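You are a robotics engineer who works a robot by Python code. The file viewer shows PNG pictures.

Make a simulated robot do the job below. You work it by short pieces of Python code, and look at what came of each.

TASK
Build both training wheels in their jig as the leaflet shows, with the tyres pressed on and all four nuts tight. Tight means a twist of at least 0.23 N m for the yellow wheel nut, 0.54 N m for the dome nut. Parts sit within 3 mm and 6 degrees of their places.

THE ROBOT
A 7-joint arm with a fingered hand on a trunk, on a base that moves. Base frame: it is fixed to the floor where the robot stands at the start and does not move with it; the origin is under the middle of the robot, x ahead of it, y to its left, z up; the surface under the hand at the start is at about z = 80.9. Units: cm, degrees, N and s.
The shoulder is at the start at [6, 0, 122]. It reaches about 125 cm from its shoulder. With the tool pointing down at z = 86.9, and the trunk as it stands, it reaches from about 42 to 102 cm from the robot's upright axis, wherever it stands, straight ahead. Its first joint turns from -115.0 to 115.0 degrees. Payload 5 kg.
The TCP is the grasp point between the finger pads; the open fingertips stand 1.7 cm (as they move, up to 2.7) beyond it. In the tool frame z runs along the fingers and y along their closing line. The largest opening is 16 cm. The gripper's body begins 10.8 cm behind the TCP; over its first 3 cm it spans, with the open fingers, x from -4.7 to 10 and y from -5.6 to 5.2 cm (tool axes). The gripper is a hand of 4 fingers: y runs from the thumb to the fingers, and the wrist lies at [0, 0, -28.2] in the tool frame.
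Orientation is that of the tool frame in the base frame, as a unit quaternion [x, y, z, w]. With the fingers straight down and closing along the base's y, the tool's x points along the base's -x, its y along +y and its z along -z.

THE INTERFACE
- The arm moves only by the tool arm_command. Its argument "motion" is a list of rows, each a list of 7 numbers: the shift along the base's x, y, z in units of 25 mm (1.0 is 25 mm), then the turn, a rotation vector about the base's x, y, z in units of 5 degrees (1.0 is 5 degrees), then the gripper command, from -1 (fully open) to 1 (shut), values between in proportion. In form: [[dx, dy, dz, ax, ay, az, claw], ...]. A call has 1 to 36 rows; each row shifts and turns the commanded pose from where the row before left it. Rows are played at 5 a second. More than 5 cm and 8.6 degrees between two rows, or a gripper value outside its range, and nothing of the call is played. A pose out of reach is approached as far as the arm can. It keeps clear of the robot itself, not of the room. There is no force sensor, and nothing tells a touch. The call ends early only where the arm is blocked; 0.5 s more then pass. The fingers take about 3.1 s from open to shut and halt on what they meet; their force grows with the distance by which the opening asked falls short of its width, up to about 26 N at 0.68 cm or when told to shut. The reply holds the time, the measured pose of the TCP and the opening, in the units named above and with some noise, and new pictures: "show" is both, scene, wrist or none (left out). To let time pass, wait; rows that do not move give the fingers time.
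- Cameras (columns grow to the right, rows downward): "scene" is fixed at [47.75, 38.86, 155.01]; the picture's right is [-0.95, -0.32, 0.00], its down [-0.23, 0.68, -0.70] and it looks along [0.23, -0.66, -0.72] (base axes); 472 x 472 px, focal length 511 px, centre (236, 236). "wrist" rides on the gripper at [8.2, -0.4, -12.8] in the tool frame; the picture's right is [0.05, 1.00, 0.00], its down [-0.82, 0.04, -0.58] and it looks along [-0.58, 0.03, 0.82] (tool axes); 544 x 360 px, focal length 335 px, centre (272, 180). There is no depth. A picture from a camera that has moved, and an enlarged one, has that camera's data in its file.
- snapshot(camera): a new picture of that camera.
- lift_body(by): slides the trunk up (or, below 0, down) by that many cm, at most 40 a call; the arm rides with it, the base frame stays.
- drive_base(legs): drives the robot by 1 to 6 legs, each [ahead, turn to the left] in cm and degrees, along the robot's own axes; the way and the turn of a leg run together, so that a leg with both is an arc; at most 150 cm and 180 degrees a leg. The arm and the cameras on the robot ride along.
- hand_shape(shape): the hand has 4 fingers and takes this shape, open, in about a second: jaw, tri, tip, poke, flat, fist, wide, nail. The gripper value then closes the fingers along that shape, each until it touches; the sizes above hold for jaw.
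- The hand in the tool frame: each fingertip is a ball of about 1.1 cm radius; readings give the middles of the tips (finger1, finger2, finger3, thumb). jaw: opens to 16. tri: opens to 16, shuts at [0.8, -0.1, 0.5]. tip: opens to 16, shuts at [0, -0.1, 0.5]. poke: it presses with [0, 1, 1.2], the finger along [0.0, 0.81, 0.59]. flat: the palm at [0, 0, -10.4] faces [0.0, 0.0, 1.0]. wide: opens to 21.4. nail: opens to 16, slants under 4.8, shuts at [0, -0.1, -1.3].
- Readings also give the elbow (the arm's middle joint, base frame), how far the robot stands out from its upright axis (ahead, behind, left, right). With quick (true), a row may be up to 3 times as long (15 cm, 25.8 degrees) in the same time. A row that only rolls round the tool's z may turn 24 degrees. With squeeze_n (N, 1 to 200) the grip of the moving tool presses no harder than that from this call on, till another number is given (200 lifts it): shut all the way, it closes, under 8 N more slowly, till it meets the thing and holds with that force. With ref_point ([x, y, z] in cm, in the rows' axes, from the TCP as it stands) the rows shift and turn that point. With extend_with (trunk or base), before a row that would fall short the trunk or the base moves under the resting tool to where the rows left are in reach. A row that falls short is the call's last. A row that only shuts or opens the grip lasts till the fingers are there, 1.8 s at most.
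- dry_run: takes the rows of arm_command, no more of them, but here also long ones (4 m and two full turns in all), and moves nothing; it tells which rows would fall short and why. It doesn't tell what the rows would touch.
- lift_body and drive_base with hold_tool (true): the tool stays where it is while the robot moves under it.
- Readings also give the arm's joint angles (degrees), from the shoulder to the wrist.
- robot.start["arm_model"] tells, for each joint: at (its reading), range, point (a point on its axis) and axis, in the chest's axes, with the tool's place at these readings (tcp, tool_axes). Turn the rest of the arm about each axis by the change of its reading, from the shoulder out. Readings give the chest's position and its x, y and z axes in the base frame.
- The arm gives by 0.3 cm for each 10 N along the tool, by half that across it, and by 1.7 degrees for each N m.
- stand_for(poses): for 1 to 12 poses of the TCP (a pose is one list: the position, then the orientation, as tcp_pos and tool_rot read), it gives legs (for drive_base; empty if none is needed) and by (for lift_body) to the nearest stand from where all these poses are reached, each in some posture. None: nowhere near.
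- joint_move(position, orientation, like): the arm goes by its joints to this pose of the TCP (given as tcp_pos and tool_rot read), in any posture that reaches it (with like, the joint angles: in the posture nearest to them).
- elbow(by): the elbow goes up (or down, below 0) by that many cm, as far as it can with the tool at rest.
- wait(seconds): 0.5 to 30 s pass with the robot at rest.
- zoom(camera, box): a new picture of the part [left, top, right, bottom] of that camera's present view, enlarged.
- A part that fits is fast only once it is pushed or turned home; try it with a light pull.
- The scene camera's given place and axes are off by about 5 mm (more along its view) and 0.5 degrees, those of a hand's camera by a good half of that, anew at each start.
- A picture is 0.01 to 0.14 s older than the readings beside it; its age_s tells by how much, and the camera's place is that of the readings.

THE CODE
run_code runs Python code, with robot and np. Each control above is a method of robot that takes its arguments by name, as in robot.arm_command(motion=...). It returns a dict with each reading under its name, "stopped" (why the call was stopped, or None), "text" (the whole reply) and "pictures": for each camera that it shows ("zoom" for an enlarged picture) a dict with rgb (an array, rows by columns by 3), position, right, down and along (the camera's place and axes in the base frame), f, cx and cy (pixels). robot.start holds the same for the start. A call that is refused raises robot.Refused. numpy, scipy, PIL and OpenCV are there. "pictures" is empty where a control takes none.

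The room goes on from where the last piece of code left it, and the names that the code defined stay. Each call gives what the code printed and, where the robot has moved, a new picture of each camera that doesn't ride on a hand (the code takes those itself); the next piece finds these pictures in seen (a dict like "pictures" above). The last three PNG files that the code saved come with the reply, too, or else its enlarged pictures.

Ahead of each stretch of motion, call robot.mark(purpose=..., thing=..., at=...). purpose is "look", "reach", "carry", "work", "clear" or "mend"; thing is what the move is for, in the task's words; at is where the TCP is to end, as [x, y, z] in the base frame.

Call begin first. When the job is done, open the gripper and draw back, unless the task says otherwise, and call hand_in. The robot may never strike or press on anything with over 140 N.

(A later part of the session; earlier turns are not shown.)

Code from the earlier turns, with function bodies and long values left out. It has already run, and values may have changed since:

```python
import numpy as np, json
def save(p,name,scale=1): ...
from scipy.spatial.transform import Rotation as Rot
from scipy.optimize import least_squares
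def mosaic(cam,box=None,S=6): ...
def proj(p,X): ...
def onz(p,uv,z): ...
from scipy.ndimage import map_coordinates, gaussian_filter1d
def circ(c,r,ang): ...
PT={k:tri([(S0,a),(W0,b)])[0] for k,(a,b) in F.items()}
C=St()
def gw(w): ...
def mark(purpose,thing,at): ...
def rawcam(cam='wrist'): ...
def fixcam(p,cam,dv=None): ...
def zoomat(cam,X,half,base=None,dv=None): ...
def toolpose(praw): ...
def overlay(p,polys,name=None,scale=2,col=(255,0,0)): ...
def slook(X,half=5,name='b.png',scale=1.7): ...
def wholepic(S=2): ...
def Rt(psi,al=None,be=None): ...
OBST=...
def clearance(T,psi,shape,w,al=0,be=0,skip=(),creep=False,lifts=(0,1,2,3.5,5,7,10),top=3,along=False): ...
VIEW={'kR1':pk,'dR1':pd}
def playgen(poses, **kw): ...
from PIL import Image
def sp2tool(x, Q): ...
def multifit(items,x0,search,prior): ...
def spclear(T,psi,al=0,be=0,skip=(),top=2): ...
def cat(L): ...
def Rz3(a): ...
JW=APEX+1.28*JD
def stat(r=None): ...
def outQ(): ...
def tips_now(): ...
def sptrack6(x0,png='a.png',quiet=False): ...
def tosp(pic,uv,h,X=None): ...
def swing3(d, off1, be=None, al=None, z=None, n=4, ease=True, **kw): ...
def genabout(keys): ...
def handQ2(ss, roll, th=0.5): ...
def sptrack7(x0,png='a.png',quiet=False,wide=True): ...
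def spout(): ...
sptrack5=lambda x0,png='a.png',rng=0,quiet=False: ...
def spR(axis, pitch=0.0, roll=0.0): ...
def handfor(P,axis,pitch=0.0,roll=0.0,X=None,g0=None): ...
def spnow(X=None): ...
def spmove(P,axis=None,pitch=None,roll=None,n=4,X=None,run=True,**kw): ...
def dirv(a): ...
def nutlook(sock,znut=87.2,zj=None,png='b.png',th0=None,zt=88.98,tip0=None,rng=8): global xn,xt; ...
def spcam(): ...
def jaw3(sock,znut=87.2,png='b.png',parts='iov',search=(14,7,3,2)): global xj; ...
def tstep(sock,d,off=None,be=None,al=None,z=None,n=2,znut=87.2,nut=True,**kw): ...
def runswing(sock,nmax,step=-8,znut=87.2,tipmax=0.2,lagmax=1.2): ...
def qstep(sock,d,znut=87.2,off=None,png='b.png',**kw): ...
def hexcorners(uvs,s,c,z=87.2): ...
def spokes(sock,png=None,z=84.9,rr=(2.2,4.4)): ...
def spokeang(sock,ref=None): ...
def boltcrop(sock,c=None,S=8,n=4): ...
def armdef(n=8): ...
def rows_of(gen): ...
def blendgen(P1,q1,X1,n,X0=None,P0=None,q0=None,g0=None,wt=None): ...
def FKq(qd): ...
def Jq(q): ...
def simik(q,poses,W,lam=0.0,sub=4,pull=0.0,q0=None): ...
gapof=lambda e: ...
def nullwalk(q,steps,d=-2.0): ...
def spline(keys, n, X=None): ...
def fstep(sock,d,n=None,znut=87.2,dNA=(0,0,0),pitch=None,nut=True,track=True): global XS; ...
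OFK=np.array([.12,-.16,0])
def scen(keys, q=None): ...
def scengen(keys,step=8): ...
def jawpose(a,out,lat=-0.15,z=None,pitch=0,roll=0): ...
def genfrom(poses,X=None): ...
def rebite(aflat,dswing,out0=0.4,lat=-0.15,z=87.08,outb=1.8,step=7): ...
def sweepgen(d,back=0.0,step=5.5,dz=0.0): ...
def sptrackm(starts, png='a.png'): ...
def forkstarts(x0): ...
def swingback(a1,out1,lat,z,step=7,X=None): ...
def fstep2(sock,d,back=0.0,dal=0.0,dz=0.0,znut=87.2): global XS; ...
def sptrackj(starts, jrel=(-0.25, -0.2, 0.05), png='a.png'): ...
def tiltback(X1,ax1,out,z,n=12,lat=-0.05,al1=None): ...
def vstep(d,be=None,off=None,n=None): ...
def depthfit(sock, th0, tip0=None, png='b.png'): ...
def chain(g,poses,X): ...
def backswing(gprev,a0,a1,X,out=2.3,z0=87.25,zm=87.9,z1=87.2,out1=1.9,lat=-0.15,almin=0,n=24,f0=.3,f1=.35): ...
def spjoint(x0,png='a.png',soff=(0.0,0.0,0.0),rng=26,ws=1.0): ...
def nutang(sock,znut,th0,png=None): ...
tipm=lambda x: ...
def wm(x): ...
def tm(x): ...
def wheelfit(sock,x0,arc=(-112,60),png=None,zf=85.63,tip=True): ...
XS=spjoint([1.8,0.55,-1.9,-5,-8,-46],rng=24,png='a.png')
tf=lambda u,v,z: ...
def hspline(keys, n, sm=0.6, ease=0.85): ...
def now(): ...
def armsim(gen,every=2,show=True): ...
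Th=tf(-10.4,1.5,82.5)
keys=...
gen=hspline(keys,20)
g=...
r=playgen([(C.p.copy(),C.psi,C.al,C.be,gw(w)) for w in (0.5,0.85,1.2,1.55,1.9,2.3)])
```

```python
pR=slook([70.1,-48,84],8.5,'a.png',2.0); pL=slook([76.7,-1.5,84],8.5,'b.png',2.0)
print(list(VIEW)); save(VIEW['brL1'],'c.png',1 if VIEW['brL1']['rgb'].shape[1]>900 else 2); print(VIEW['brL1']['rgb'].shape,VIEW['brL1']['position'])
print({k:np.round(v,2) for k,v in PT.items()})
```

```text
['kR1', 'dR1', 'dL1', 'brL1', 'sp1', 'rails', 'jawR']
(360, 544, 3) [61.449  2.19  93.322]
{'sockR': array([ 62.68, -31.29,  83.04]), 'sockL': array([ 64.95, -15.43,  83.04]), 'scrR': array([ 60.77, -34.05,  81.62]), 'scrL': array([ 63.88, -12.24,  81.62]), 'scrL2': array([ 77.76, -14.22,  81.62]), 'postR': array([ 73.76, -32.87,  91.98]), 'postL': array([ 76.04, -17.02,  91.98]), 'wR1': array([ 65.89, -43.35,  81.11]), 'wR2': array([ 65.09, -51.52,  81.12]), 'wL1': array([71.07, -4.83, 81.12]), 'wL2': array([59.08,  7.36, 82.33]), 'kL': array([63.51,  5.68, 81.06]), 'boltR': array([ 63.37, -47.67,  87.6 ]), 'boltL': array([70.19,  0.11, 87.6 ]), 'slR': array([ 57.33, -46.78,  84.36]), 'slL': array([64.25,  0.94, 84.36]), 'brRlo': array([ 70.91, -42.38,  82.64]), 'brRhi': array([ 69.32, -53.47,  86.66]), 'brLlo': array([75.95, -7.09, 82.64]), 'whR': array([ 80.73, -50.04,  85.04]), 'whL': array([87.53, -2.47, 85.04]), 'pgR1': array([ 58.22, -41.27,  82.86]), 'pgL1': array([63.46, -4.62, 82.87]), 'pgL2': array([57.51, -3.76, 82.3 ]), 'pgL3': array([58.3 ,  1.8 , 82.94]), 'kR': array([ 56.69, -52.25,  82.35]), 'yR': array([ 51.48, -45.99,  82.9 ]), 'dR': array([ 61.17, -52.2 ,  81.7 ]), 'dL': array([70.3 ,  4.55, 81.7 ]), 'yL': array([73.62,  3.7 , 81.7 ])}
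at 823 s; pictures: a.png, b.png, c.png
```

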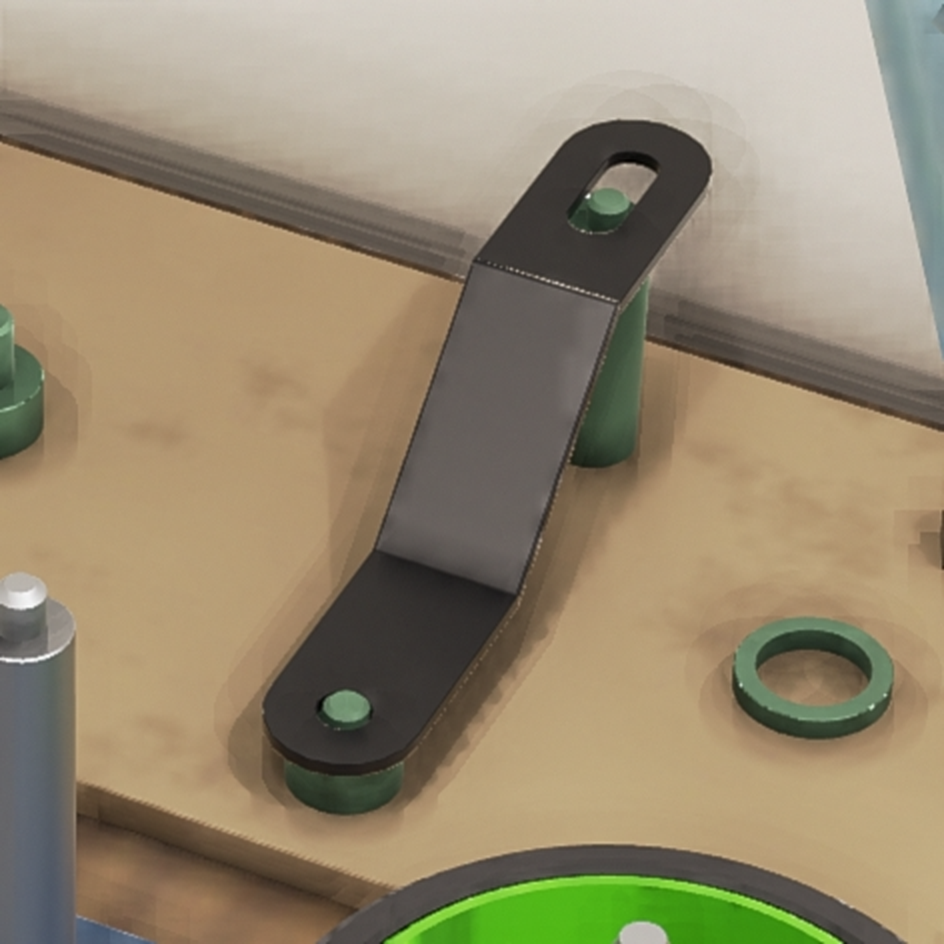

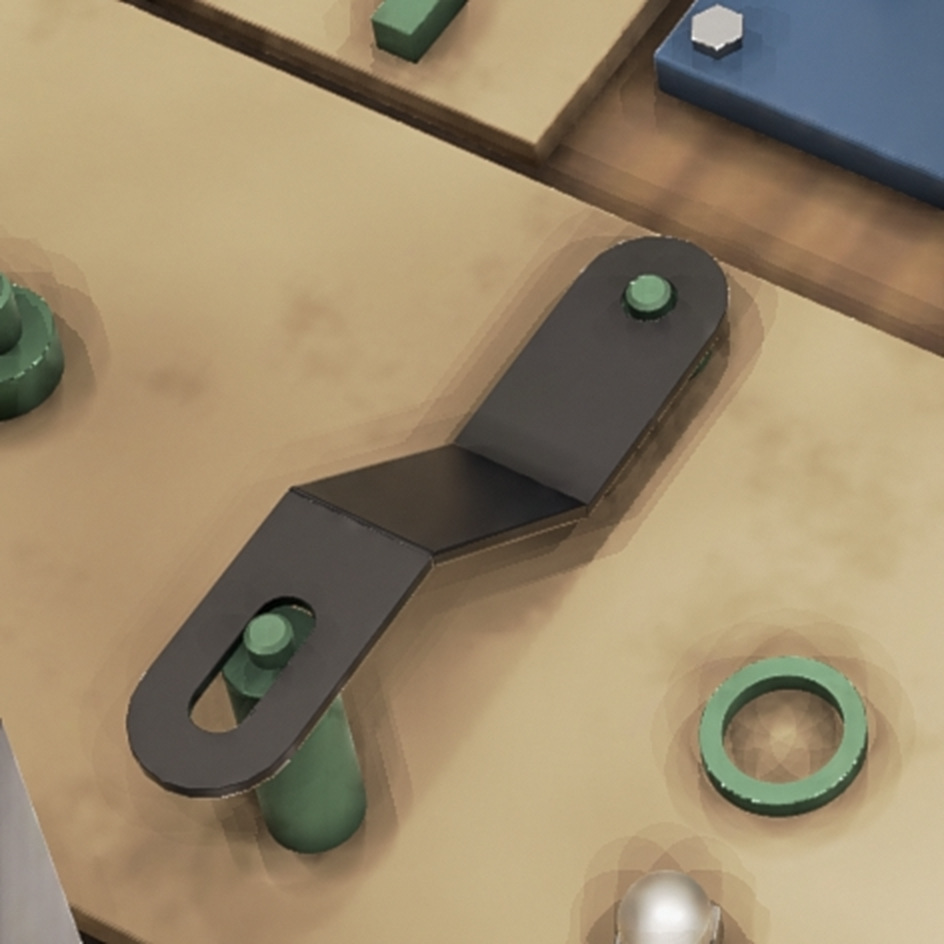

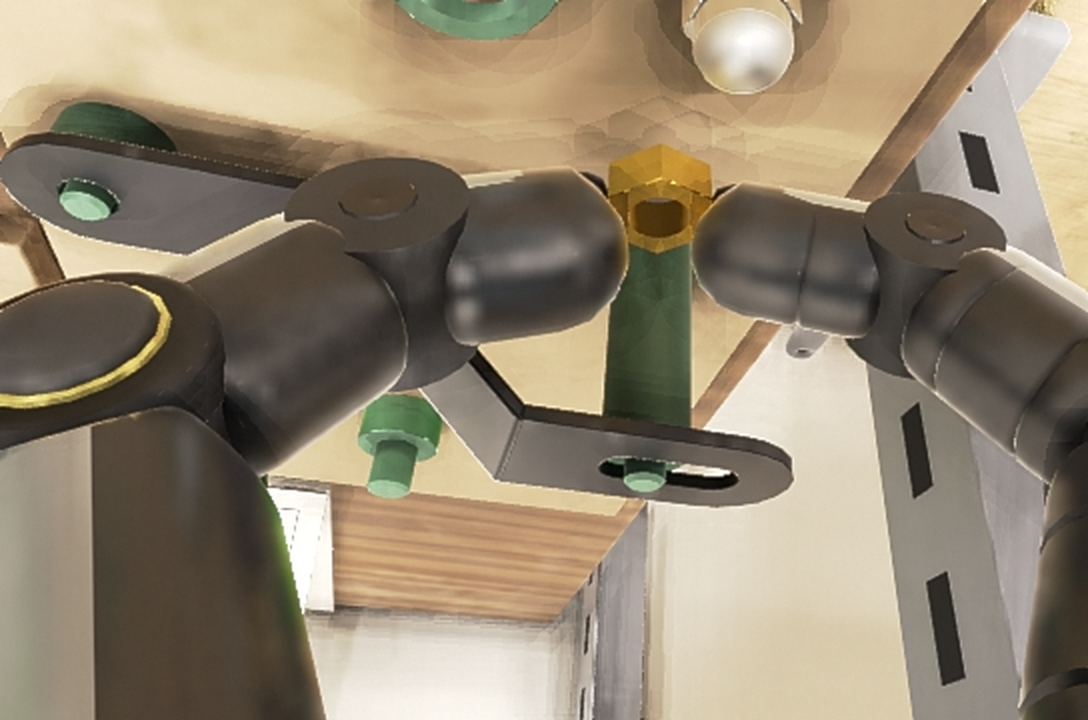

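```python
BP=dict(s1=4.45,s2=8.55,H=4.0,s3=12.7,w=1.5,rh=0.55,sa=10.85,sb=12.5,rs=0.575)
def brq(P=None,parts='lshoh2b',n=1.0):
    # top-face edges in the bracket frame (s, t, h), h=0 on the low flat's top
    P=P or BP; L=[]
    def line(a,b,m):
        t=np.linspace(.08,.92,max(2,int(m*n)))[:,None]; a=np.array(a,float); b=np.array(b,float); A=a+(b-a)*t; L.append((A,A+(b-a)*.01))
    def arc(c,r,a0,a1,m):
        an=np.radians(np.linspace(a0,a1,max(3,int(m*n)))); L.append((circ(c,r,an),circ(c,r,an+.01)))
    for sg,ch in ((1,'L'),(-1,'R')):
        if 'x'+ch in parts: continue
        if 'l' in parts: line([0,sg*P['w'],0],[P['s1'],sg*P['w'],0],10)
        if 's' in parts: line([P['s1'],sg*P['w'],0],[P['s2'],sg*P['w'],P['H']],12)
        if 'h' in parts: line([P['s2'],sg*P['w'],P['H']],[P['s3'],sg*P['w'],P['H']],10)
    if 'l' in parts: arc([0,0,0],P['w'],95,265,12)
    if 'h' in parts: arc([P['s3'],0,P['H']],P['w'],-85,85,12)
    if 'o' in parts: arc([0,0,0],P['rh'],0,345,24)
    if '2' in parts:
        arc([P['sa'],0,P['H']],P['rs'],100,260,7); arc([P['sb'],0,P['H']],P['rs'],-80,80,7)
        for sg in (1,-1): line([P['sa'],sg*P['rs'],P['H']],[P['sb'],sg*P['rs'],P['H']],5)
    if 'b' in parts: line([P['s1'],-P['w'],0],[P['s1'],P['w'],0],8); line([P['s2'],-P['w'],P['H']],[P['s2'],P['w'],P['H']],8)
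    return cat(L)
def brR(x): return Rz3(x[3])@Rot.from_rotvec(np.radians([0,-x[4],0])).as_matrix()@Rot.from_rotvec(np.radians([x[5],0,0])).as_matrix()
def brw(x,Q): return np.atleast_2d(Q)@brR(x).T+x[:3]
pR=zoomat('scene',[70.1,-48,84],7.5); pL=zoomat('scene',[76.7,-1.5,84],7.5)
kk=list(BP); b0=np.array([BP[k] for k in kk])
def mk(i): 
    def m(x):
        A,B=brq(dict(zip(kk,x[6:]))); y=np.array([x[3*i],x[3*i+1],82.4,x[3*i+2],0,0]); return brw(y,A),brw(y,B)
    return m
x0=np.r_[70.906,-42.376,-98.13,75.95,-7.085,81.87,b0]
x,rms=multifit([(pR,mk(0)),(pL,mk(1))],x0,(4,2.5,1.5),lambda x:(x-x0)*1.0); print(x[:6].round(3),dict(zip(kk,x[6:].round(3))),rms)
Image.fromarray(np.hstack([overlay(pR,[mk(0)(x)[0]],None,2)[:,100:850],overlay(pL,[mk(1)(x)[0]],None,2)[:,50:850]])).save('a.png'); xb=x.copy()
```

```text
[ 70.989 -42.619 -97.782  75.965  -7.084  81.669] {'s1': np.float64(4.384), 's2': np.float64(8.523), 'H': np.float64(3.946), 's3': np.float64(12.656), 'w': np.float64(1.495), 'rh': np.float64(0.445), 'sa': np.float64(10.787), 'sb': np.float64(12.331), 'rs': np.float64(0.528)} 0.21495843626277508
at 823 s; pictures: a.png
```

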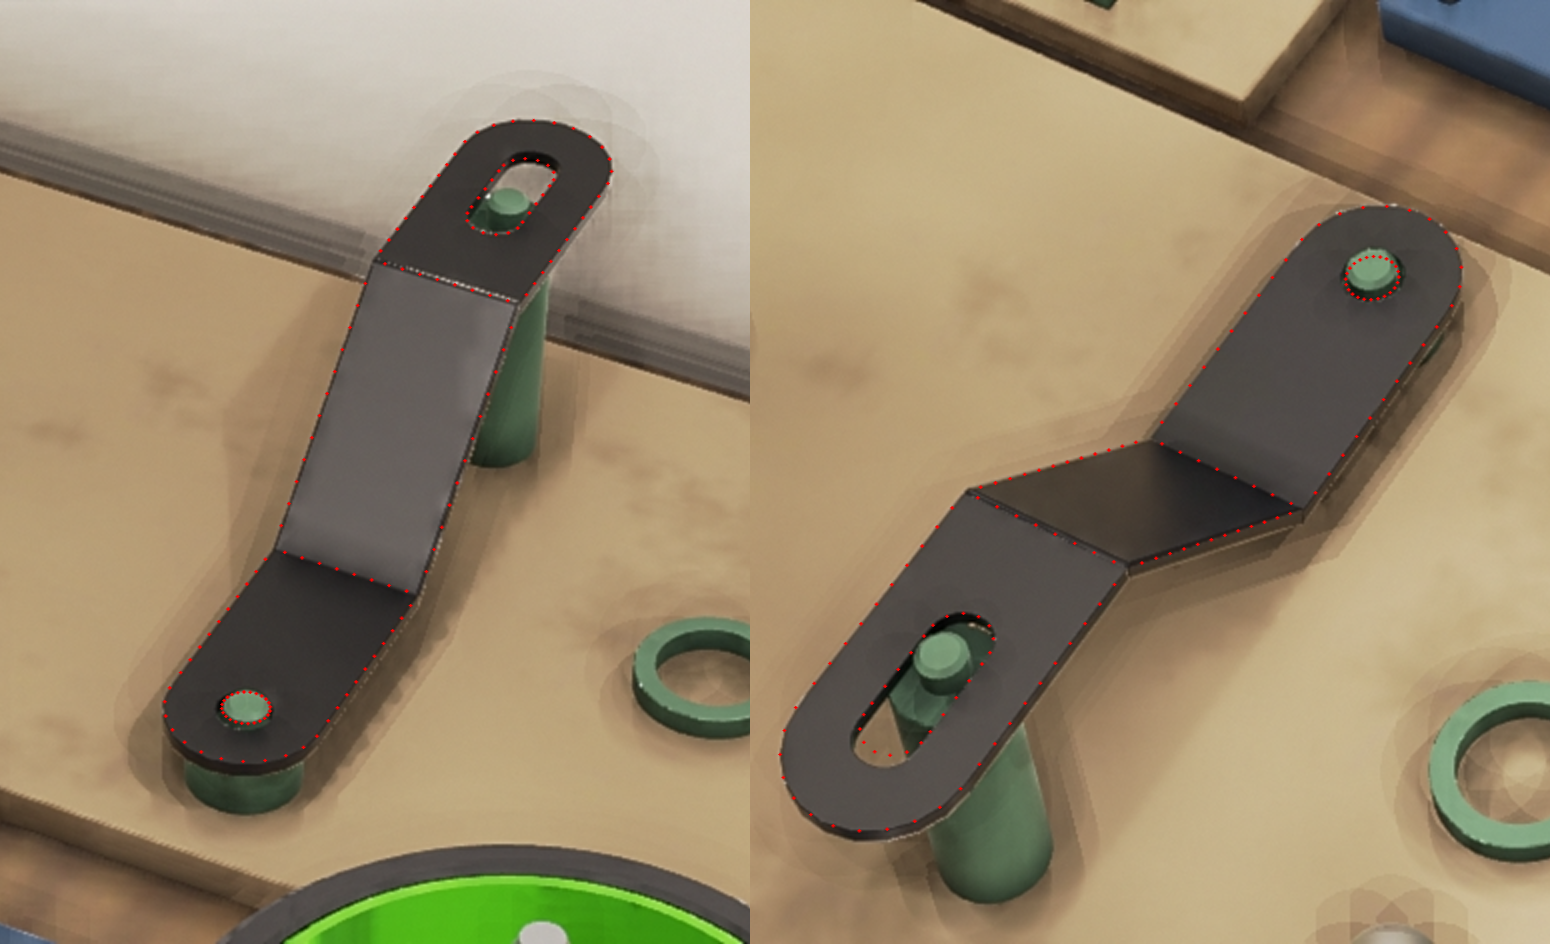

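```python
BP.update(s1=4.4,s2=8.53,H=3.97,s3=12.66,rh=.55,sa=10.79,sb=12.6,rs=.55)
BE=38.
def brgrasp(x,psi):
    B=brw(x,[6.57+.4*np.cos(np.radians(BE)),0,1.88+.4*np.sin(np.radians(BE))])[0]; return B-Rt(psi,0,BE)@np.array([0,-.025,.53])
xR=np.array([70.92,-42.45,82.4,-97.9,0,0]); psR=-277.9; TR=brgrasp(xR,psR)+[-.1,.1,-.08]; print(TR)
print(clearance(TR,psR,'jaw',4.2,0,BE,skip=('yL','yR','brR'),lifts=(0,1,2,4,7),top=5))
zt=Rt(psR,0,BE)[:,2]; g0_=C.g; g1=gw(4.3)
keys=[now(),(C.p+[0,0,4.5],-284,8,6,g0_),(np.array([55,-24,91.5]),-283,6,12,gw(2.8)),(np.array([63,-37,94.]),-280,2,28,g1),(TR+[-1.2,1.5,7.0],psR,0,BE,g1),(TR+[0,0.6,4.2],psR,0,BE,g1)]
gen=hspline(keys,24,sm=1.2); res=armsim(gen)
for (T,ps,al,be,g),(q,e) in list(zip(gen,res))[1::2]: print(T.round(1),round(ps),round(be),q.round(0),gapof(e),clearance(T,ps,'jaw',8*(1-g),al,be,skip=('yL','yR'),lifts=(0,),top=2))
xP=np.array([62.68,-31.3,87.4,-8.13,0,0]); TP=brgrasp(xP,-188.13); print(TP,clearance(TP,-188.13,'jaw',4.2,0,BE,skip=('yL','yR','brR'),lifts=(0,1,2,4,7),top=4))
```

```text
[ 69.894 -48.843  84.864]
[(1.51, 'ringR', 'outer'), (1.83, 'supR', 'outer'), (3.45, 'posts', 'palm'), (3.74, 'wheelR', 'outer'), (4.47, 'dR', 'outer')]
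  max step 2.4 cm 2.6 deg | min gap 65.0 min elbow z 128 end j [-14.  82. -68.  90.  54.  36. 133.] min|j6| 27
[ 53.7 -20.4  83.7] -284 6 [-17.  53. -44. 130.  95.  27.  91.] 65.1 [(1.5, 'wheelL', 'thumb'), (3.57, 'wheelR', 'thumb')]
[ 53.8 -20.5  86.1] -284 6 [-19.  51. -46. 130.  90.  27.  95.] 65.2 [(2.46, 'wheelL', 'thumb'), (4.09, 'wheelR', 'thumb')]
[ 54.3 -21.9  88.9] -284 9 [-21.  50. -50. 129.  80.  28. 103.] 66.4 [(3.96, 'wheelR', 'thumb'), (4.22, 'wheelL', 'thumb')]
[ 55.4 -24.6  91.5] -283 13 [-25.  52. -56. 126.  71.  30. 112.] 68.7 [(4.46, 'wheelR', 'thumb'), (6.59, 'wheelL', 'outer')]
[ 57.7 -28.4  92.4] -282 17 [-25.  56. -60. 121.  65.  32. 117.] 69.9 [(2.49, 'wheelR', 'thumb'), (7.62, 'wheelL', 'outer')]
[ 60.2 -32.5  93.1] -281 22 [-25.  61. -63. 115.  61.  34. 121.] 70.6 [(2.77, 'wheelR', 'thumb'), (6.81, 'posts', 'thumb')]
[ 62.7 -36.6  93.8] -280 27 [-23.  66. -66. 109.  58.  36. 125.] 70.5 [(2.7, 'wheelR', 'outer'), (5.55, 'posts', 'thumb')]
[ 64.9 -40.5  93.3] -279 31 [-21.  71. -67. 104.  56.  36. 127.] 69.3 [(4.25, 'wheelR', 'outer'), (6.23, 'posts', 'thumb')]
[ 66.9 -44.1  92.5] -279 35 [-18.  75. -68.  98.  55.  36. 129.] 67.8 [(4.92, 'wheelR', 'outer'), (7.13, 'posts', 'palm')]
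[ 68.5 -46.8  91.7] -278 37 [-16.  79. -69.  94.  54.  36. 131.] 66.4 [(4.9, 'brR', 'thumb'), (6.08, 'supR', 'thumb')]
[ 69.4 -47.9  90.1] -278 38 [-15.  81. -69.  91.  54.  36. 132.] 65.4 [(3.2, 'brR', 'thumb'), (4.74, 'supR', 'thumb')]
[ 69.9 -48.2  89.1] -278 38 [-14.  82. -68.  90.  54.  36. 133.] 65.0 [(2.48, 'brR', 'thumb'), (3.95, 'supR', 'outer')]
[ 69.169 -32.252  89.944] [(0.74, 'wheelR', 'outer'), (1.74, 'posts', 'outer'), (4.72, 'socks', 'outer'), (5.24, 'plate', 'outer')]
at 823 s; pictures: none, as the robot has not moved
```

```python
mark('reach','black bracket',TR); r=playgen(gen); stat()
def avgpic(S=2,n=1):
    p=mosaic('wrist',S=S); return p
pw=fixcam(mosaic('wrist',S=2),'wrist') if False else wholepic(2)
tp,R=toolpose(rawcam()); print('cam-cmd',tp-C.p)
def w2t(X): return (np.atleast_2d(X)-tp)@R
overlay(pw,[w2t(brw(xR,brq()[0]))],'a.png',1)
```

```text
t=828.6 cmd=[ 69.894 -48.243  89.064] psi=-277.9 err=[ 0.056 -0.167  0.056] dpsi=0.44 tilt=[-34.8   4.8] w=4.09 j=[-14.2, 81.3, -68.0, 90.1, 54.1, 36.2, 132.4] 
  elbow [55.14, 8.48, 128.09] wall gap 64.9 chest [-0.04, 0.05, 121.95] out [78.8, 31.0, 35.0, 52.6]
cam-cmd [ 0.141 -0.021  0.256]
at 829 s; pictures: scene, a.png
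```

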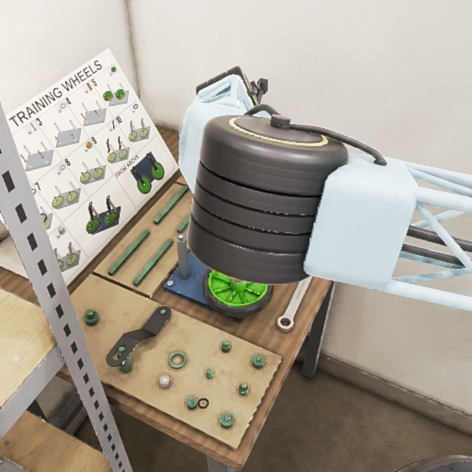

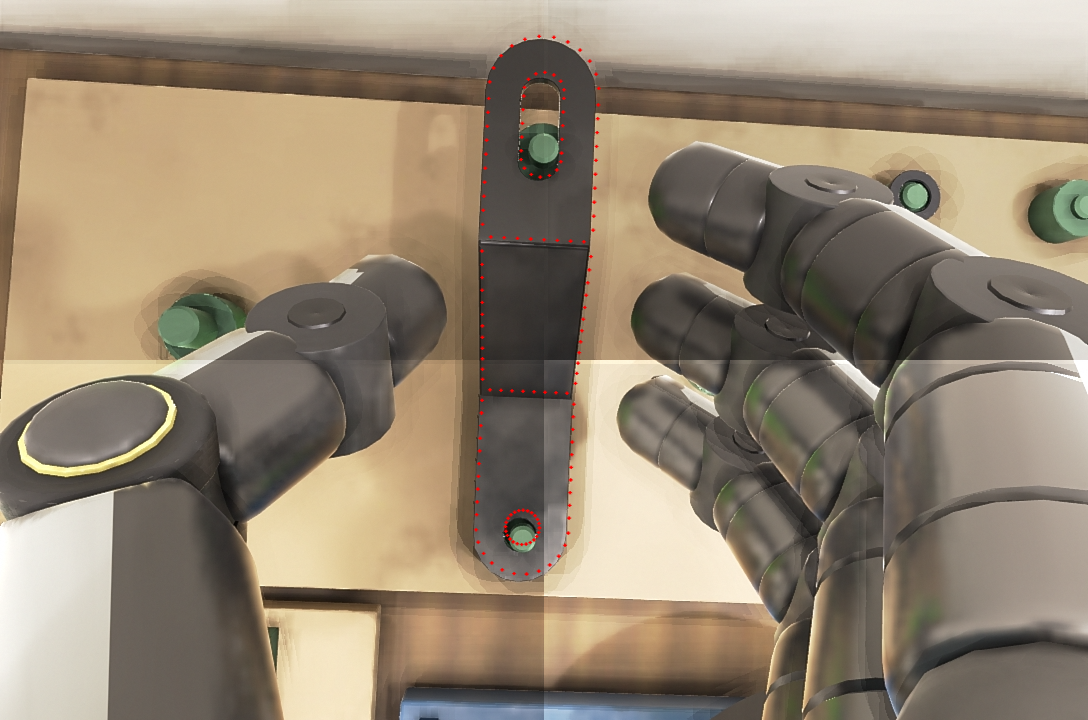

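```python
def brfit(x0,parts='lshoh2b',search=(10,6,3,2),pr=(.3,.3,.3,.05,3,3),png='a.png',S=2):
    # bracket pose in the commanded frame, as seen from the hand
    pw=wholepic(S); A,B=brq(parts=parts,n=1.5); Rc=Rt(C.psi); tp,Rm=toolpose(rawcam()); Rc=Rm
    m=lambda x:((brw(x,A)-C.p)@Rc,(brw(x,B)-C.p)@Rc); x0=np.array(x0,float)
    x,rms=multifit([(pw,m)],x0,search,lambda x:(x-x0)*np.array(pr)); print('  bracket',x.round(3),'rms',round(rms,2),'cam-cmd',(tp-C.p).round(2))
    if png: overlay(pw,[m(x)[0]],png,1)
    return x
xRc=brfit(xR-[.14,-.02,.25,0,0,0])
print(brgrasp(xRc,xRc[3]-180),TR)
```

```text
bracket [ 70.865 -42.242  82.394 -97.744  -0.585   0.006] rms 0.26 cam-cmd [ 0.14 -0.02  0.26]
[ 69.953 -48.759  84.867] [ 69.894 -48.843  84.864]
at 829 s; pictures: a.png
```

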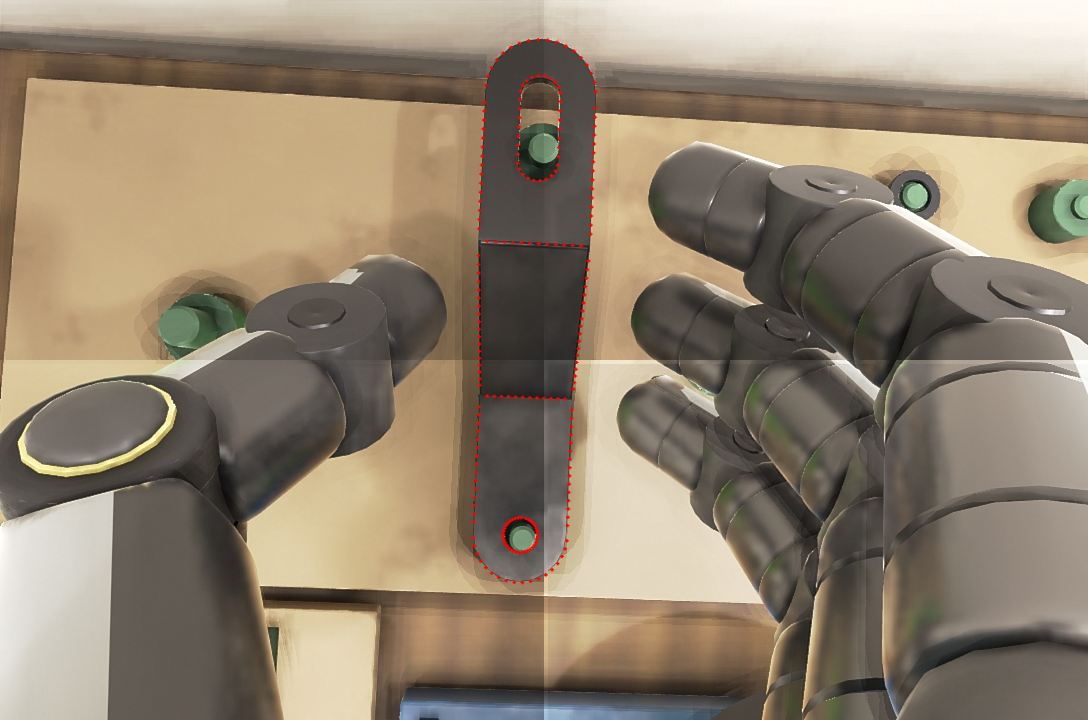

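```python
TR=brgrasp(xRc,xRc[3]-180)+[0,0,-0.08]; ps=-278.1
gen=hspline([now(),(TR+[0,0.1,1.5],ps,0,BE,C.g),(TR,ps,0,BE,gw(3.9))],6); r=playgen(gen); print(r['fingertips'])
x=brfit(xRc,parts='lh2ob',png=None); print('wanted',brgrasp(x,x[3]-180),'at',C.p)
```

```text
t=830.2 cmd=[ 69.953 -48.759  84.787] psi=-278.1 err=[ 0.017 -0.181  0.213] dpsi=0.13 tilt=[-34.75   5.11] w=3.74 j=[-12.9, 84.5, -66.2, 87.9, 55.0, 35.0, 134.4] 
[[2.99, 3.02, 0.69], [0.04, 2.94, 0.7], [-3.01, 3.12, 0.7], [-0.04, -3.21, 0.39]]
  bracket [ 70.819 -42.328  82.285 -97.719   0.053   0.004] rms 0.27 cam-cmd [ 0.23 -0.    0.07]
wanted [ 69.913 -48.822  84.835] at [ 69.953 -48.759  84.787]
at 830 s; pictures: scene, 4371_zoom.png, 4372_zoom.png, 4373_zoom.png
```

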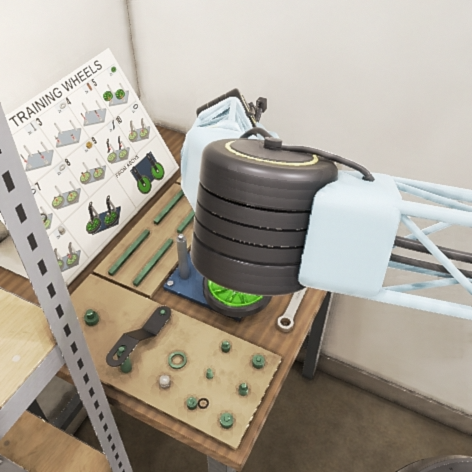

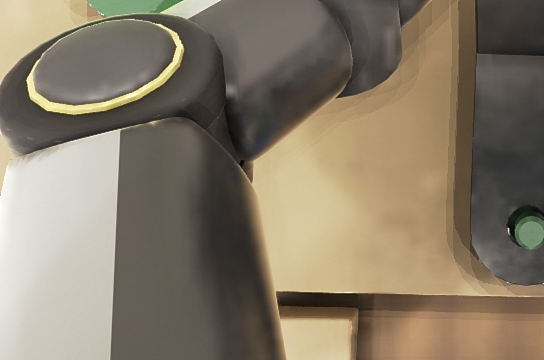

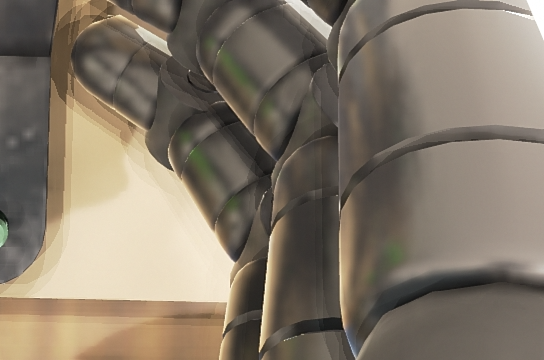

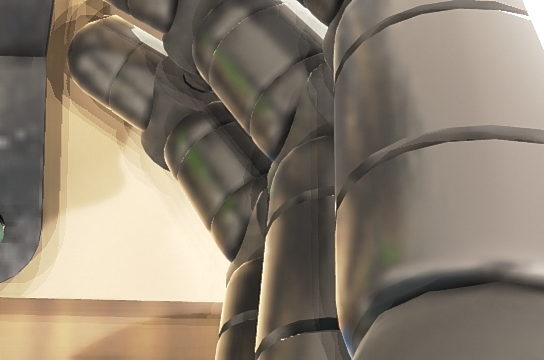

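```python
r=playgen([(C.p.copy(),C.psi,C.al,C.be,gw(2.45))]*2,squeeze_n=12); print(r['fingertips'])
x=brfit(x,parts='lh2ob',png='a.png',pr=(.3,.3,.3,.05,.3,.3))
```

```text
t=831.4 cmd=[ 69.953 -48.759  84.787] psi=-278.1 err=[ 0.007 -0.171  0.213] dpsi=0.04 tilt=[-34.82   5.22] w=2.81 j=[-12.9, 84.5, -66.2, 87.9, 55.0, 35.0, 134.4] 
[[3.07, 2.32, 0.62], [-0.05, 2.44, 0.63], [-2.92, 2.38, 0.63], [-0.06, -2.55, 0.29]]
  bracket [ 70.789 -42.264  82.342 -97.165   0.072   1.026] rms 0.27 cam-cmd [0.22 0.01 0.07]
at 831 s; pictures: scene, a.png
```

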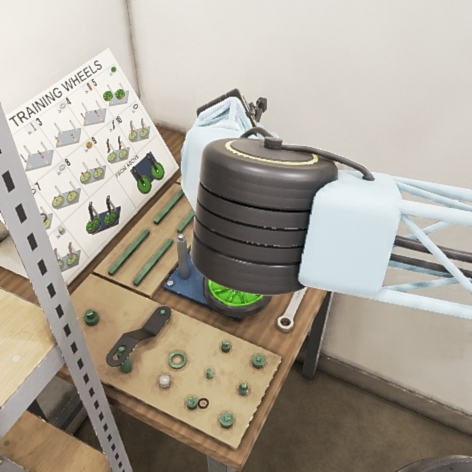

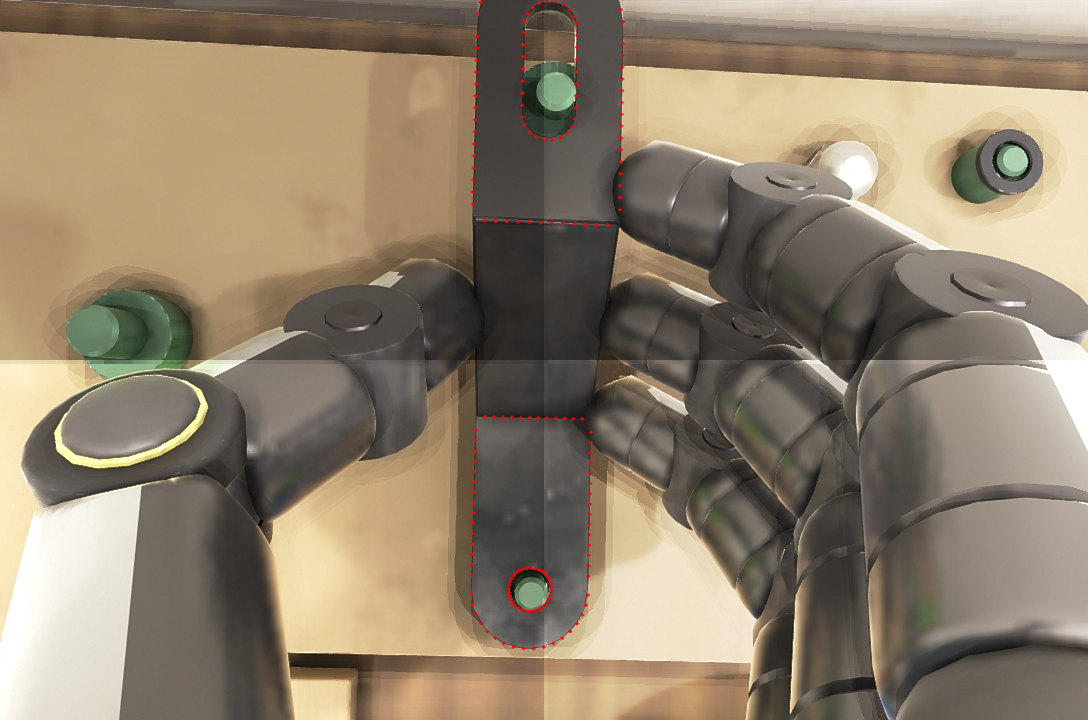

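```python
def brhold(x):
    global BT,BR
    tp,Rm=toolpose(rawcam()); BT=Rm.T@(x[:3]-C.p); BR=Rm.T@brR(x)
def brhand(x,g0=None):
    Rw=brR(np.array(x,float))@BR.T; q=least_squares(lambda q:Rot.from_matrix(Rt(*q)@Rw.T).as_rotvec(),g0 or [C.psi,C.al,C.be]).x; return (np.array(x[:3])-Rw@BT,q[0],q[1],q[2],C.g)
def brnow(): 
    Rw=Rt(C.psi)@BR; return np.r_[C.p+Rt(C.psi)@BT,least_squares(lambda q:Rot.from_matrix(brR(np.r_[0,0,0,q])@Rw.T).as_rotvec(),[C.psi+180,0,0]).x]
def brclear(T,ps,al,be,skip):
    Q=np.vstack([brq(parts='lsh')[0]-[0,0,.3],[[0,0,-.3]]]); P=(Q@BR.T+BT)@Rt(ps,al,be).T+T; return sorted((round(float(f(P).min()),2),k) for k,f in OBST.items() if k not in skip)[:2]
brhold(x); print(BT,brnow())
AR=np.array([62.58,-31.22]); end=brhand([*AR,90.1,-8.13,0,0],[-188,0,38]); print(end)
p0=C.p.copy(); g=C.g
keys=[now(),(p0+[0,0,2.5],C.psi,0,BE,g),(p0+[0,2.0,7.5],-268,0,BE,g),(np.array([69.3,-36.5,93.6]),-212,0,BE,g),(end[0]+[0,0,0.9],*end[1:]),end]
gen=hspline(keys,26,sm=0.8); res=armsim(gen)
for (T,ps,al,be,g),(q,e) in list(zip(gen,res))[1::2]: print(T.round(1),round(ps),q.round(0),gapof(e),clearance(T,ps,'jaw',3,al,be,skip=('yL','yR','brR'),lifts=(0,),top=1),brclear(T,ps,al,be,('yL','yR','brR')))
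```

```text
[-6.674  0.071 -2.077] [ 70.804 -42.276  82.315 -97.248   0.302   1.197]
(array([ 69.069, -32.122,  92.538]), np.float64(-188.57208547649824), np.float64(-1.2931568183431328), np.float64(37.710043681776696), 0.69375)
  max step 1.3 cm 6.3 deg | min gap 27.0 min elbow z 125 end j [ 49.  42.  19. 121. -13. -16.  74.] min|j6| 2
[ 70.  -48.8  85.5] -278 [-13.  84. -66.  88.  55.  35. 134.] 64.0 [(1.37, 'supR', 'outer')] [(0.56, 'supR'), (2.76, 'wall')]
[ 70.  -48.7  87. ] -278 [-13.  83. -67.  89.  55.  35. 133.] 64.2 [(1.9, 'supR', 'outer')] [(1.65, 'supR'), (2.83, 'wall')]
[ 70.  -48.1  88.9] -275 [-14.  80. -66.  92.  55.  33. 129.] 64.8 [(3.46, 'supR', 'outer')] [(3.42, 'wall'), (3.5, 'supR')]
[ 70.  -47.1  91.3] -270 [-15.  75. -64.  95.  55.  29. 122.] 65.3 [(5.69, 'supR', 'outer')] [(4.42, 'wall'), (4.79, 'wheelR')]
[ 69.9 -45.4  92.5] -261 [-14.  67. -58. 101.  57.  19. 108.] 64.1 [(6.43, 'posts', 'palm')] [(4.36, 'wheelR'), (5.52, 'posts')]
[ 69.7 -43.2  92.7] -249 [ -5.  54. -41. 107.  56.   2.  89.] 56.7 [(4.78, 'posts', 'thumb')] [(4.14, 'wheelR'), (5.38, 'posts')]
[ 69.6 -40.9  93. ] -236 [ 11.  45. -20. 113.  42. -11.  82.] 46.5 [(2.89, 'posts', 'thumb')] [(3.12, 'wheelR'), (5.59, 'posts')]
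[ 69.4 -38.6  93.3] -224 [ 23.  41.  -6. 117.  26. -16.  81.] 39.9 [(1.63, 'posts', 'thumb')] [(1.82, 'wheelR'), (4.77, 'posts')]
[ 69.3 -36.5  93.6] -212 [ 33.  40.   4. 119.  12. -18.  79.] 35.1 [(1.25, 'posts', 'thumb')] [(1.69, 'wheelR'), (3.55, 'posts')]
[ 69.2 -34.6  93.5] -202 [ 40.  40.  11. 120.   1. -18.  77.] 31.7 [(1.44, 'posts', 'thumb')] [(1.67, 'wheelR'), (2.86, 'posts')]
[ 69.1 -33.1  93.5] -194 [ 45.  41.  16. 121.  -8. -17.  76.] 29.0 [(2.41, 'posts', 'thumb')] [(1.61, 'wheelR'), (2.6, 'posts')]
[ 69.1 -32.3  93. ] -190 [ 48.  42.  19. 121. -12. -16.  75.] 27.4 [(2.37, 'posts', 'outer')] [(1.21, 'wheelR'), (2.22, 'posts')]
[ 69.1 -32.1  92.5] -189 [ 49.  42.  19. 121. -13. -16.  74.] 27.0 [(1.9, 'posts', 'outer')] [(0.7, 'wheelR'), (1.76, 'posts')]
at 831 s; pictures: none, as the robot has not moved
```

```python
keys=[now(),(p0+[0,0,2.5],C.psi,0,BE,g),(p0+[-0.4,2.0,7.5],-268,0,BE,g),(np.array([68.3,-36.5,93.7]),-212,0,BE,g),(end[0]+[-.1,0,0.9],*end[1:]),end]
gen=hspline(keys,26,sm=0.8); mark('carry','black bracket',end[0]-[0,0,2.7])
r=playgen(gen[:17]); stat()
res=armsim(gen[17:])
if min(gapof(e) for q,e in res)>14:
    r=playgen(gen[17:]); stat(); print(r['fingertips'])
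    x=brfit(brnow(),parts='lh2ob',png='a.png',pr=(.3,.3,.3,.05,.3,.3))
```

```text
t=836.0 cmd=[ 68.433 -37.567  93.552] psi=-217.8 err=[-0.033 -0.013  0.108] dpsi=0.07 tilt=[-21.54 -27.81] w=2.4 j=[29.2, 40.1, 0.0, 119.4, 17.7, -17.8, 80.0] 
  elbow [37.23, -16.93, 157.23] wall gap 37.2 chest [0.08, 0.05, 122.04] out [72.0, 31.0, 35.0, 44.0]
  max step 1.0 cm 5.6 deg | min gap 27.0 min elbow z 156 end j [ 48.  42.  19. 121. -13. -16.  74.] min|j6| 16
t=838.2 cmd=[ 69.069 -32.122  92.538] psi=-188.6 err=[-0.019 -0.198  0.072] dpsi=0.22 tilt=[ -6.3  -34.15] w=2.41 j=[48.4, 42.4, 19.2, 120.7, -12.4, -15.9, 73.5] 
  elbow [31.15, -26.37, 156.27] wall gap 27.0 chest [0.08, -0.0, 122.04] out [73.2, 31.0, 35.0, 39.5]
[[3.01, 2.31, 0.65], [0.06, 2.37, 0.6], [-2.97, 2.22, 0.59], [0.06, -2.56, 0.42]]
  bracket [ 62.654 -31.065  90.026  -9.258  -6.146  -1.896] rms 0.53 cam-cmd [0.2  0.06 0.07]
at 838 s; pictures: scene, a.png
```

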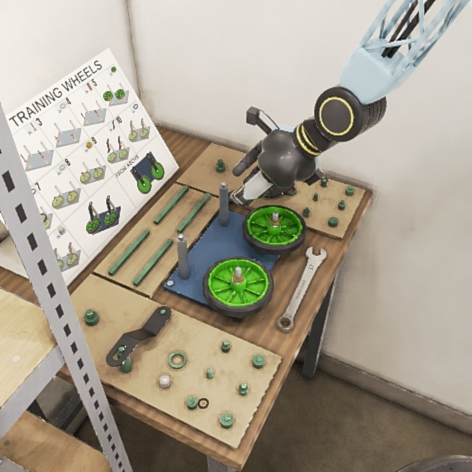

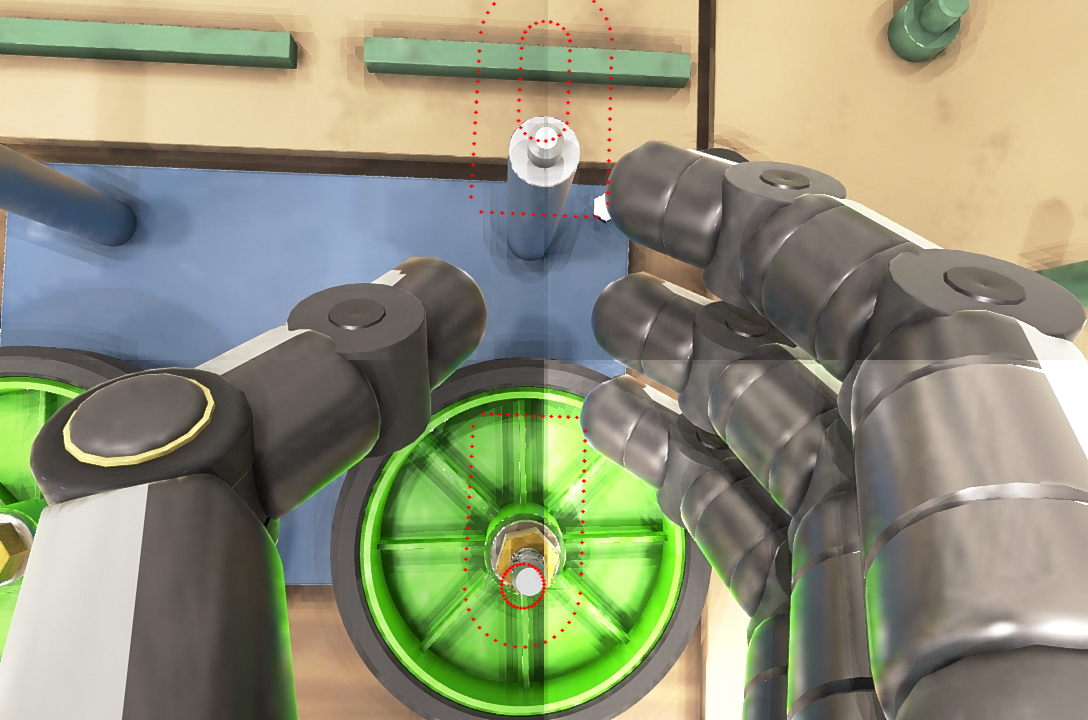

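```python
slook([70,-45,83],14,'a.png',2.0); save(wholepic(2),'b.png'); print(C.log[-3:])
```

```text
[(831.4, array([ 69.953, -48.759,  84.787]), -278.1, 0.69375, [69.96, -48.93, 85.0], [-0.62, 0.714, -0.211, -0.247], 2.81), (836.0, array([ 68.433, -37.567,  93.552]), np.float64(-217.82322042375912), 0.6937500000000001, [68.4, -37.58, 93.66], [0.895, -0.306, 0.307, 0.105], 2.4), (838.2, array([ 69.069, -32.122,  92.538]), np.float64(-188.57208547649824), 0.69375, [69.05, -32.32, 92.61], [0.945, -0.069, 0.318, 0.035], 2.41)]
at 838 s; pictures: a.png, b.png
```

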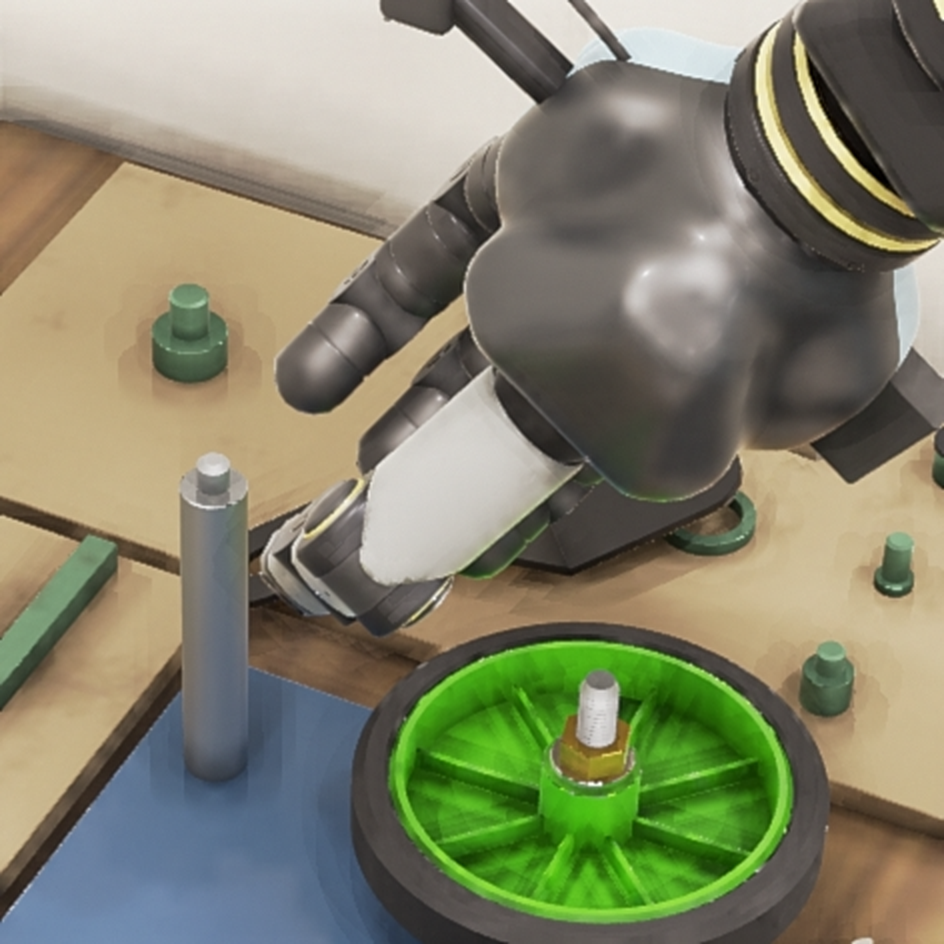

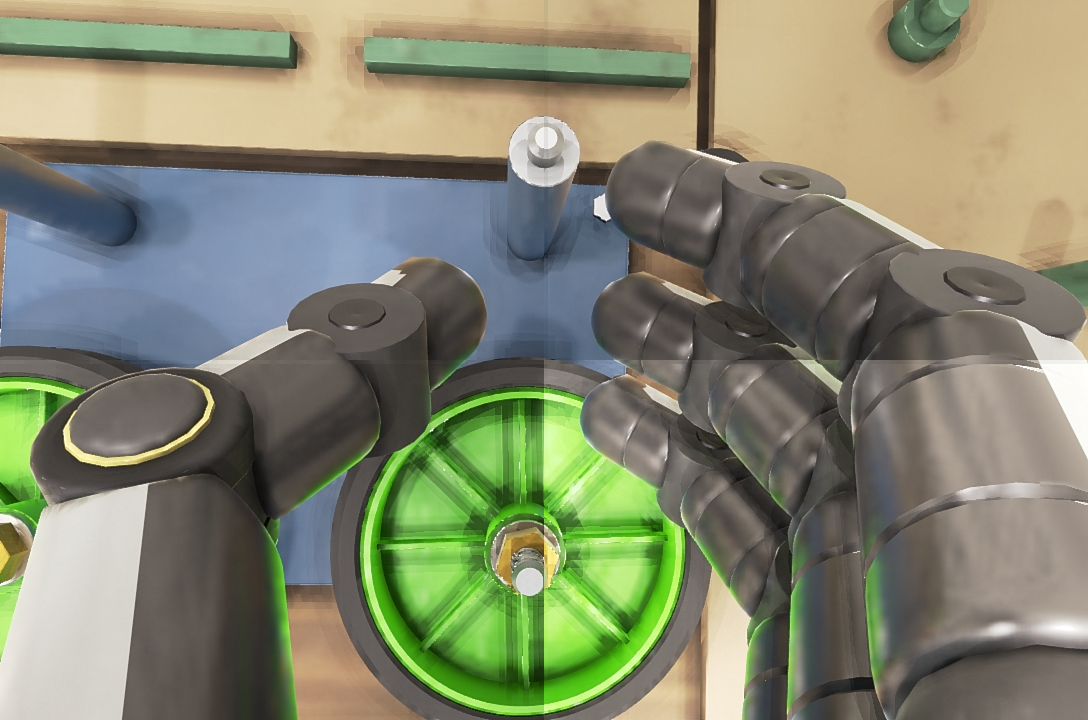

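```python
p=zoomat('scene',[69.5,-43,82],8); im=np.clip((p['rgb']/255.)**0.6*255,0,255).astype(np.uint8); Image.fromarray(im).resize((1180,1180),Image.LANCZOS).save('a.png')
```

```text
at 838 s; pictures: a.png
```

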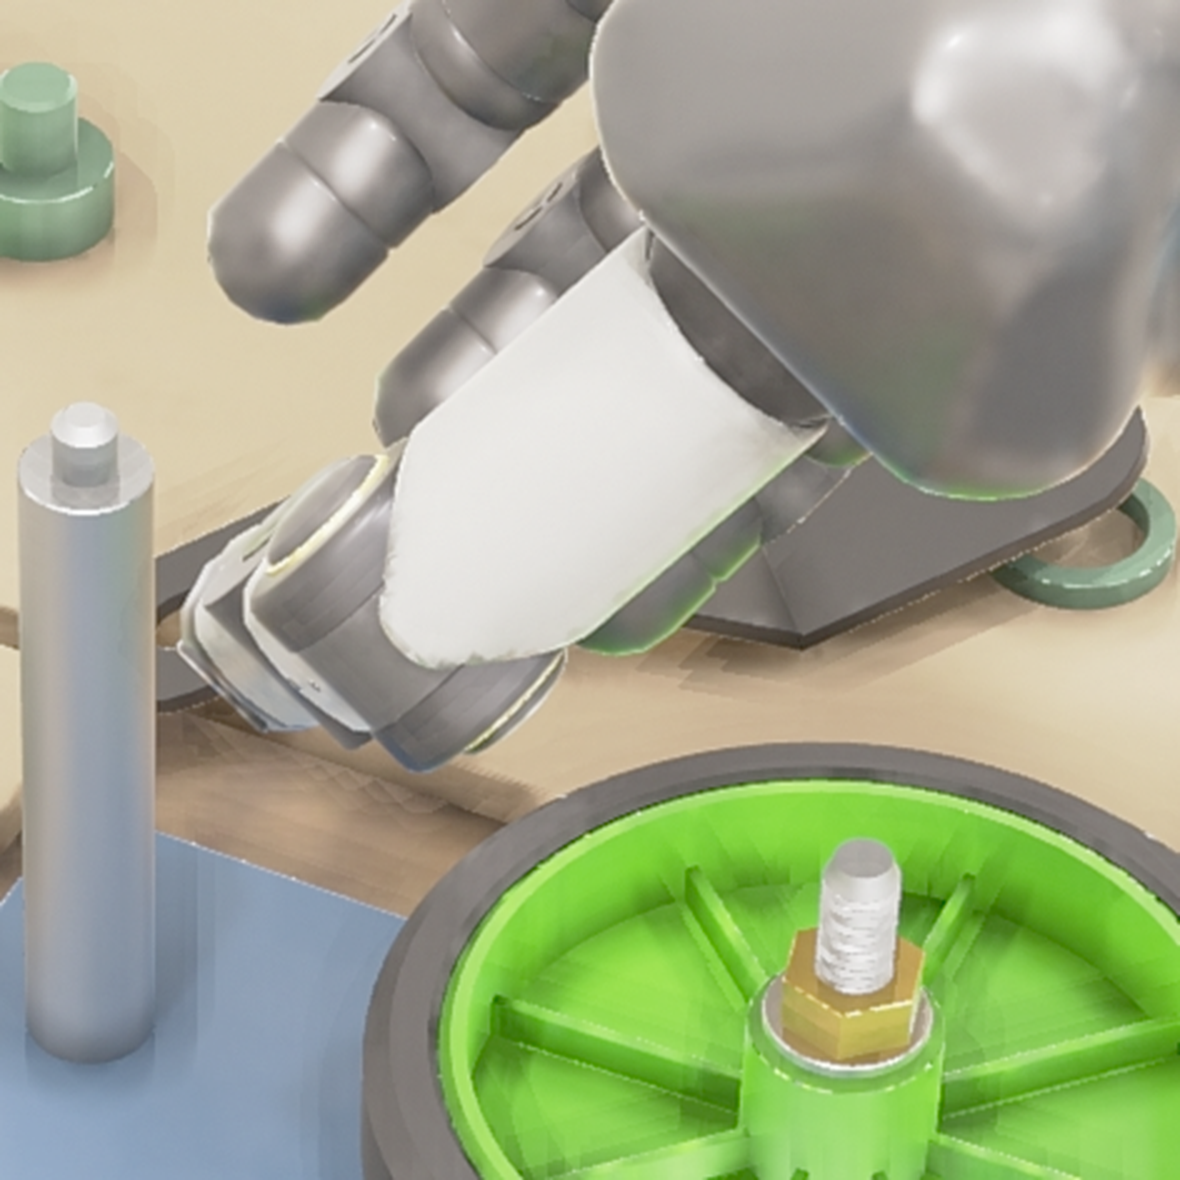

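```python
sc=1180/p['rgb'].shape[0]; uv=lambda a,b:np.array([a,b])/sc
print(onz(p,uv(803,636),81.2),onz(p,uv(160,630),81.2))
def ld(x,A,B,q):
    a,b=proj(p,brw(x,[A,B])); t=(b-a)/np.linalg.norm(b-a); return (q-a)@np.array([t[1],-t[0]])
s1,s2,Hh,s3=BP['s1'],BP['s2'],BP['H'],BP['s3']
def res(x):
    r=list(proj(p,brw(x,[s1,1.5,0]))[0]-uv(803,635))
    r+=[ld(x,[s1,1.5,0],[s1,-1.5,0],uv(765,548)),ld(x,[0,1.5,0],[s1,1.5,0],uv(1060,517)),ld(x,[s1,1.5,0],[s2,1.5,Hh],uv(695,617)),ld(x,[s2,-1.5,Hh],[s3,-1.5,Hh],uv(160,555)),ld(x,[s2,-1.5,Hh],[s3,-1.5,Hh],uv(290,496)),ld(x,[s2,1.5,Hh],[s3,1.5,Hh],uv(205,688))]
    r+=[(brw(x,[s1+.12,0,-.3])[0,2]-80.9)*10,x[5]*.3]; return r
o=least_squares(res,[64.5,-45.5,83,30,-22,0]); xF=o.x; print(xF.round(2),np.round(o.fun,1))
for nm,q in (('hole',[0,0,0]),('low bend',[s1,0,-.3]),('high bend',[s2,0,Hh]),('tip',[s3+1.5,0,Hh-.3])): print(nm,brw(xF,q).round(2))
q=dict(p); q['rgb']=im; overlay(q,[brw(xF,brq()[0]),circ([70.95,-42.5,82.1],1.15,np.radians(np.arange(0,360,10)))],'a.png',2.2)
```

```text
[ 66.603 -44.072  81.2  ] [ 75.607 -41.08   81.2  ]
[ 63.93 -47.49  82.86  31.56 -21.73  -0.34] [-0.5 -0.3  0.1 -0.5  0.5 -0.2 -0.2 -0.   0.1 -0.1]
hole [[ 63.93 -47.49  82.86]]
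low bend [[ 67.32 -45.41  80.95]]
high bend [[ 71.92 -42.56  83.39]]
tip [[ 76.29 -39.88  81.03]]
at 838 s; pictures: a.png
```

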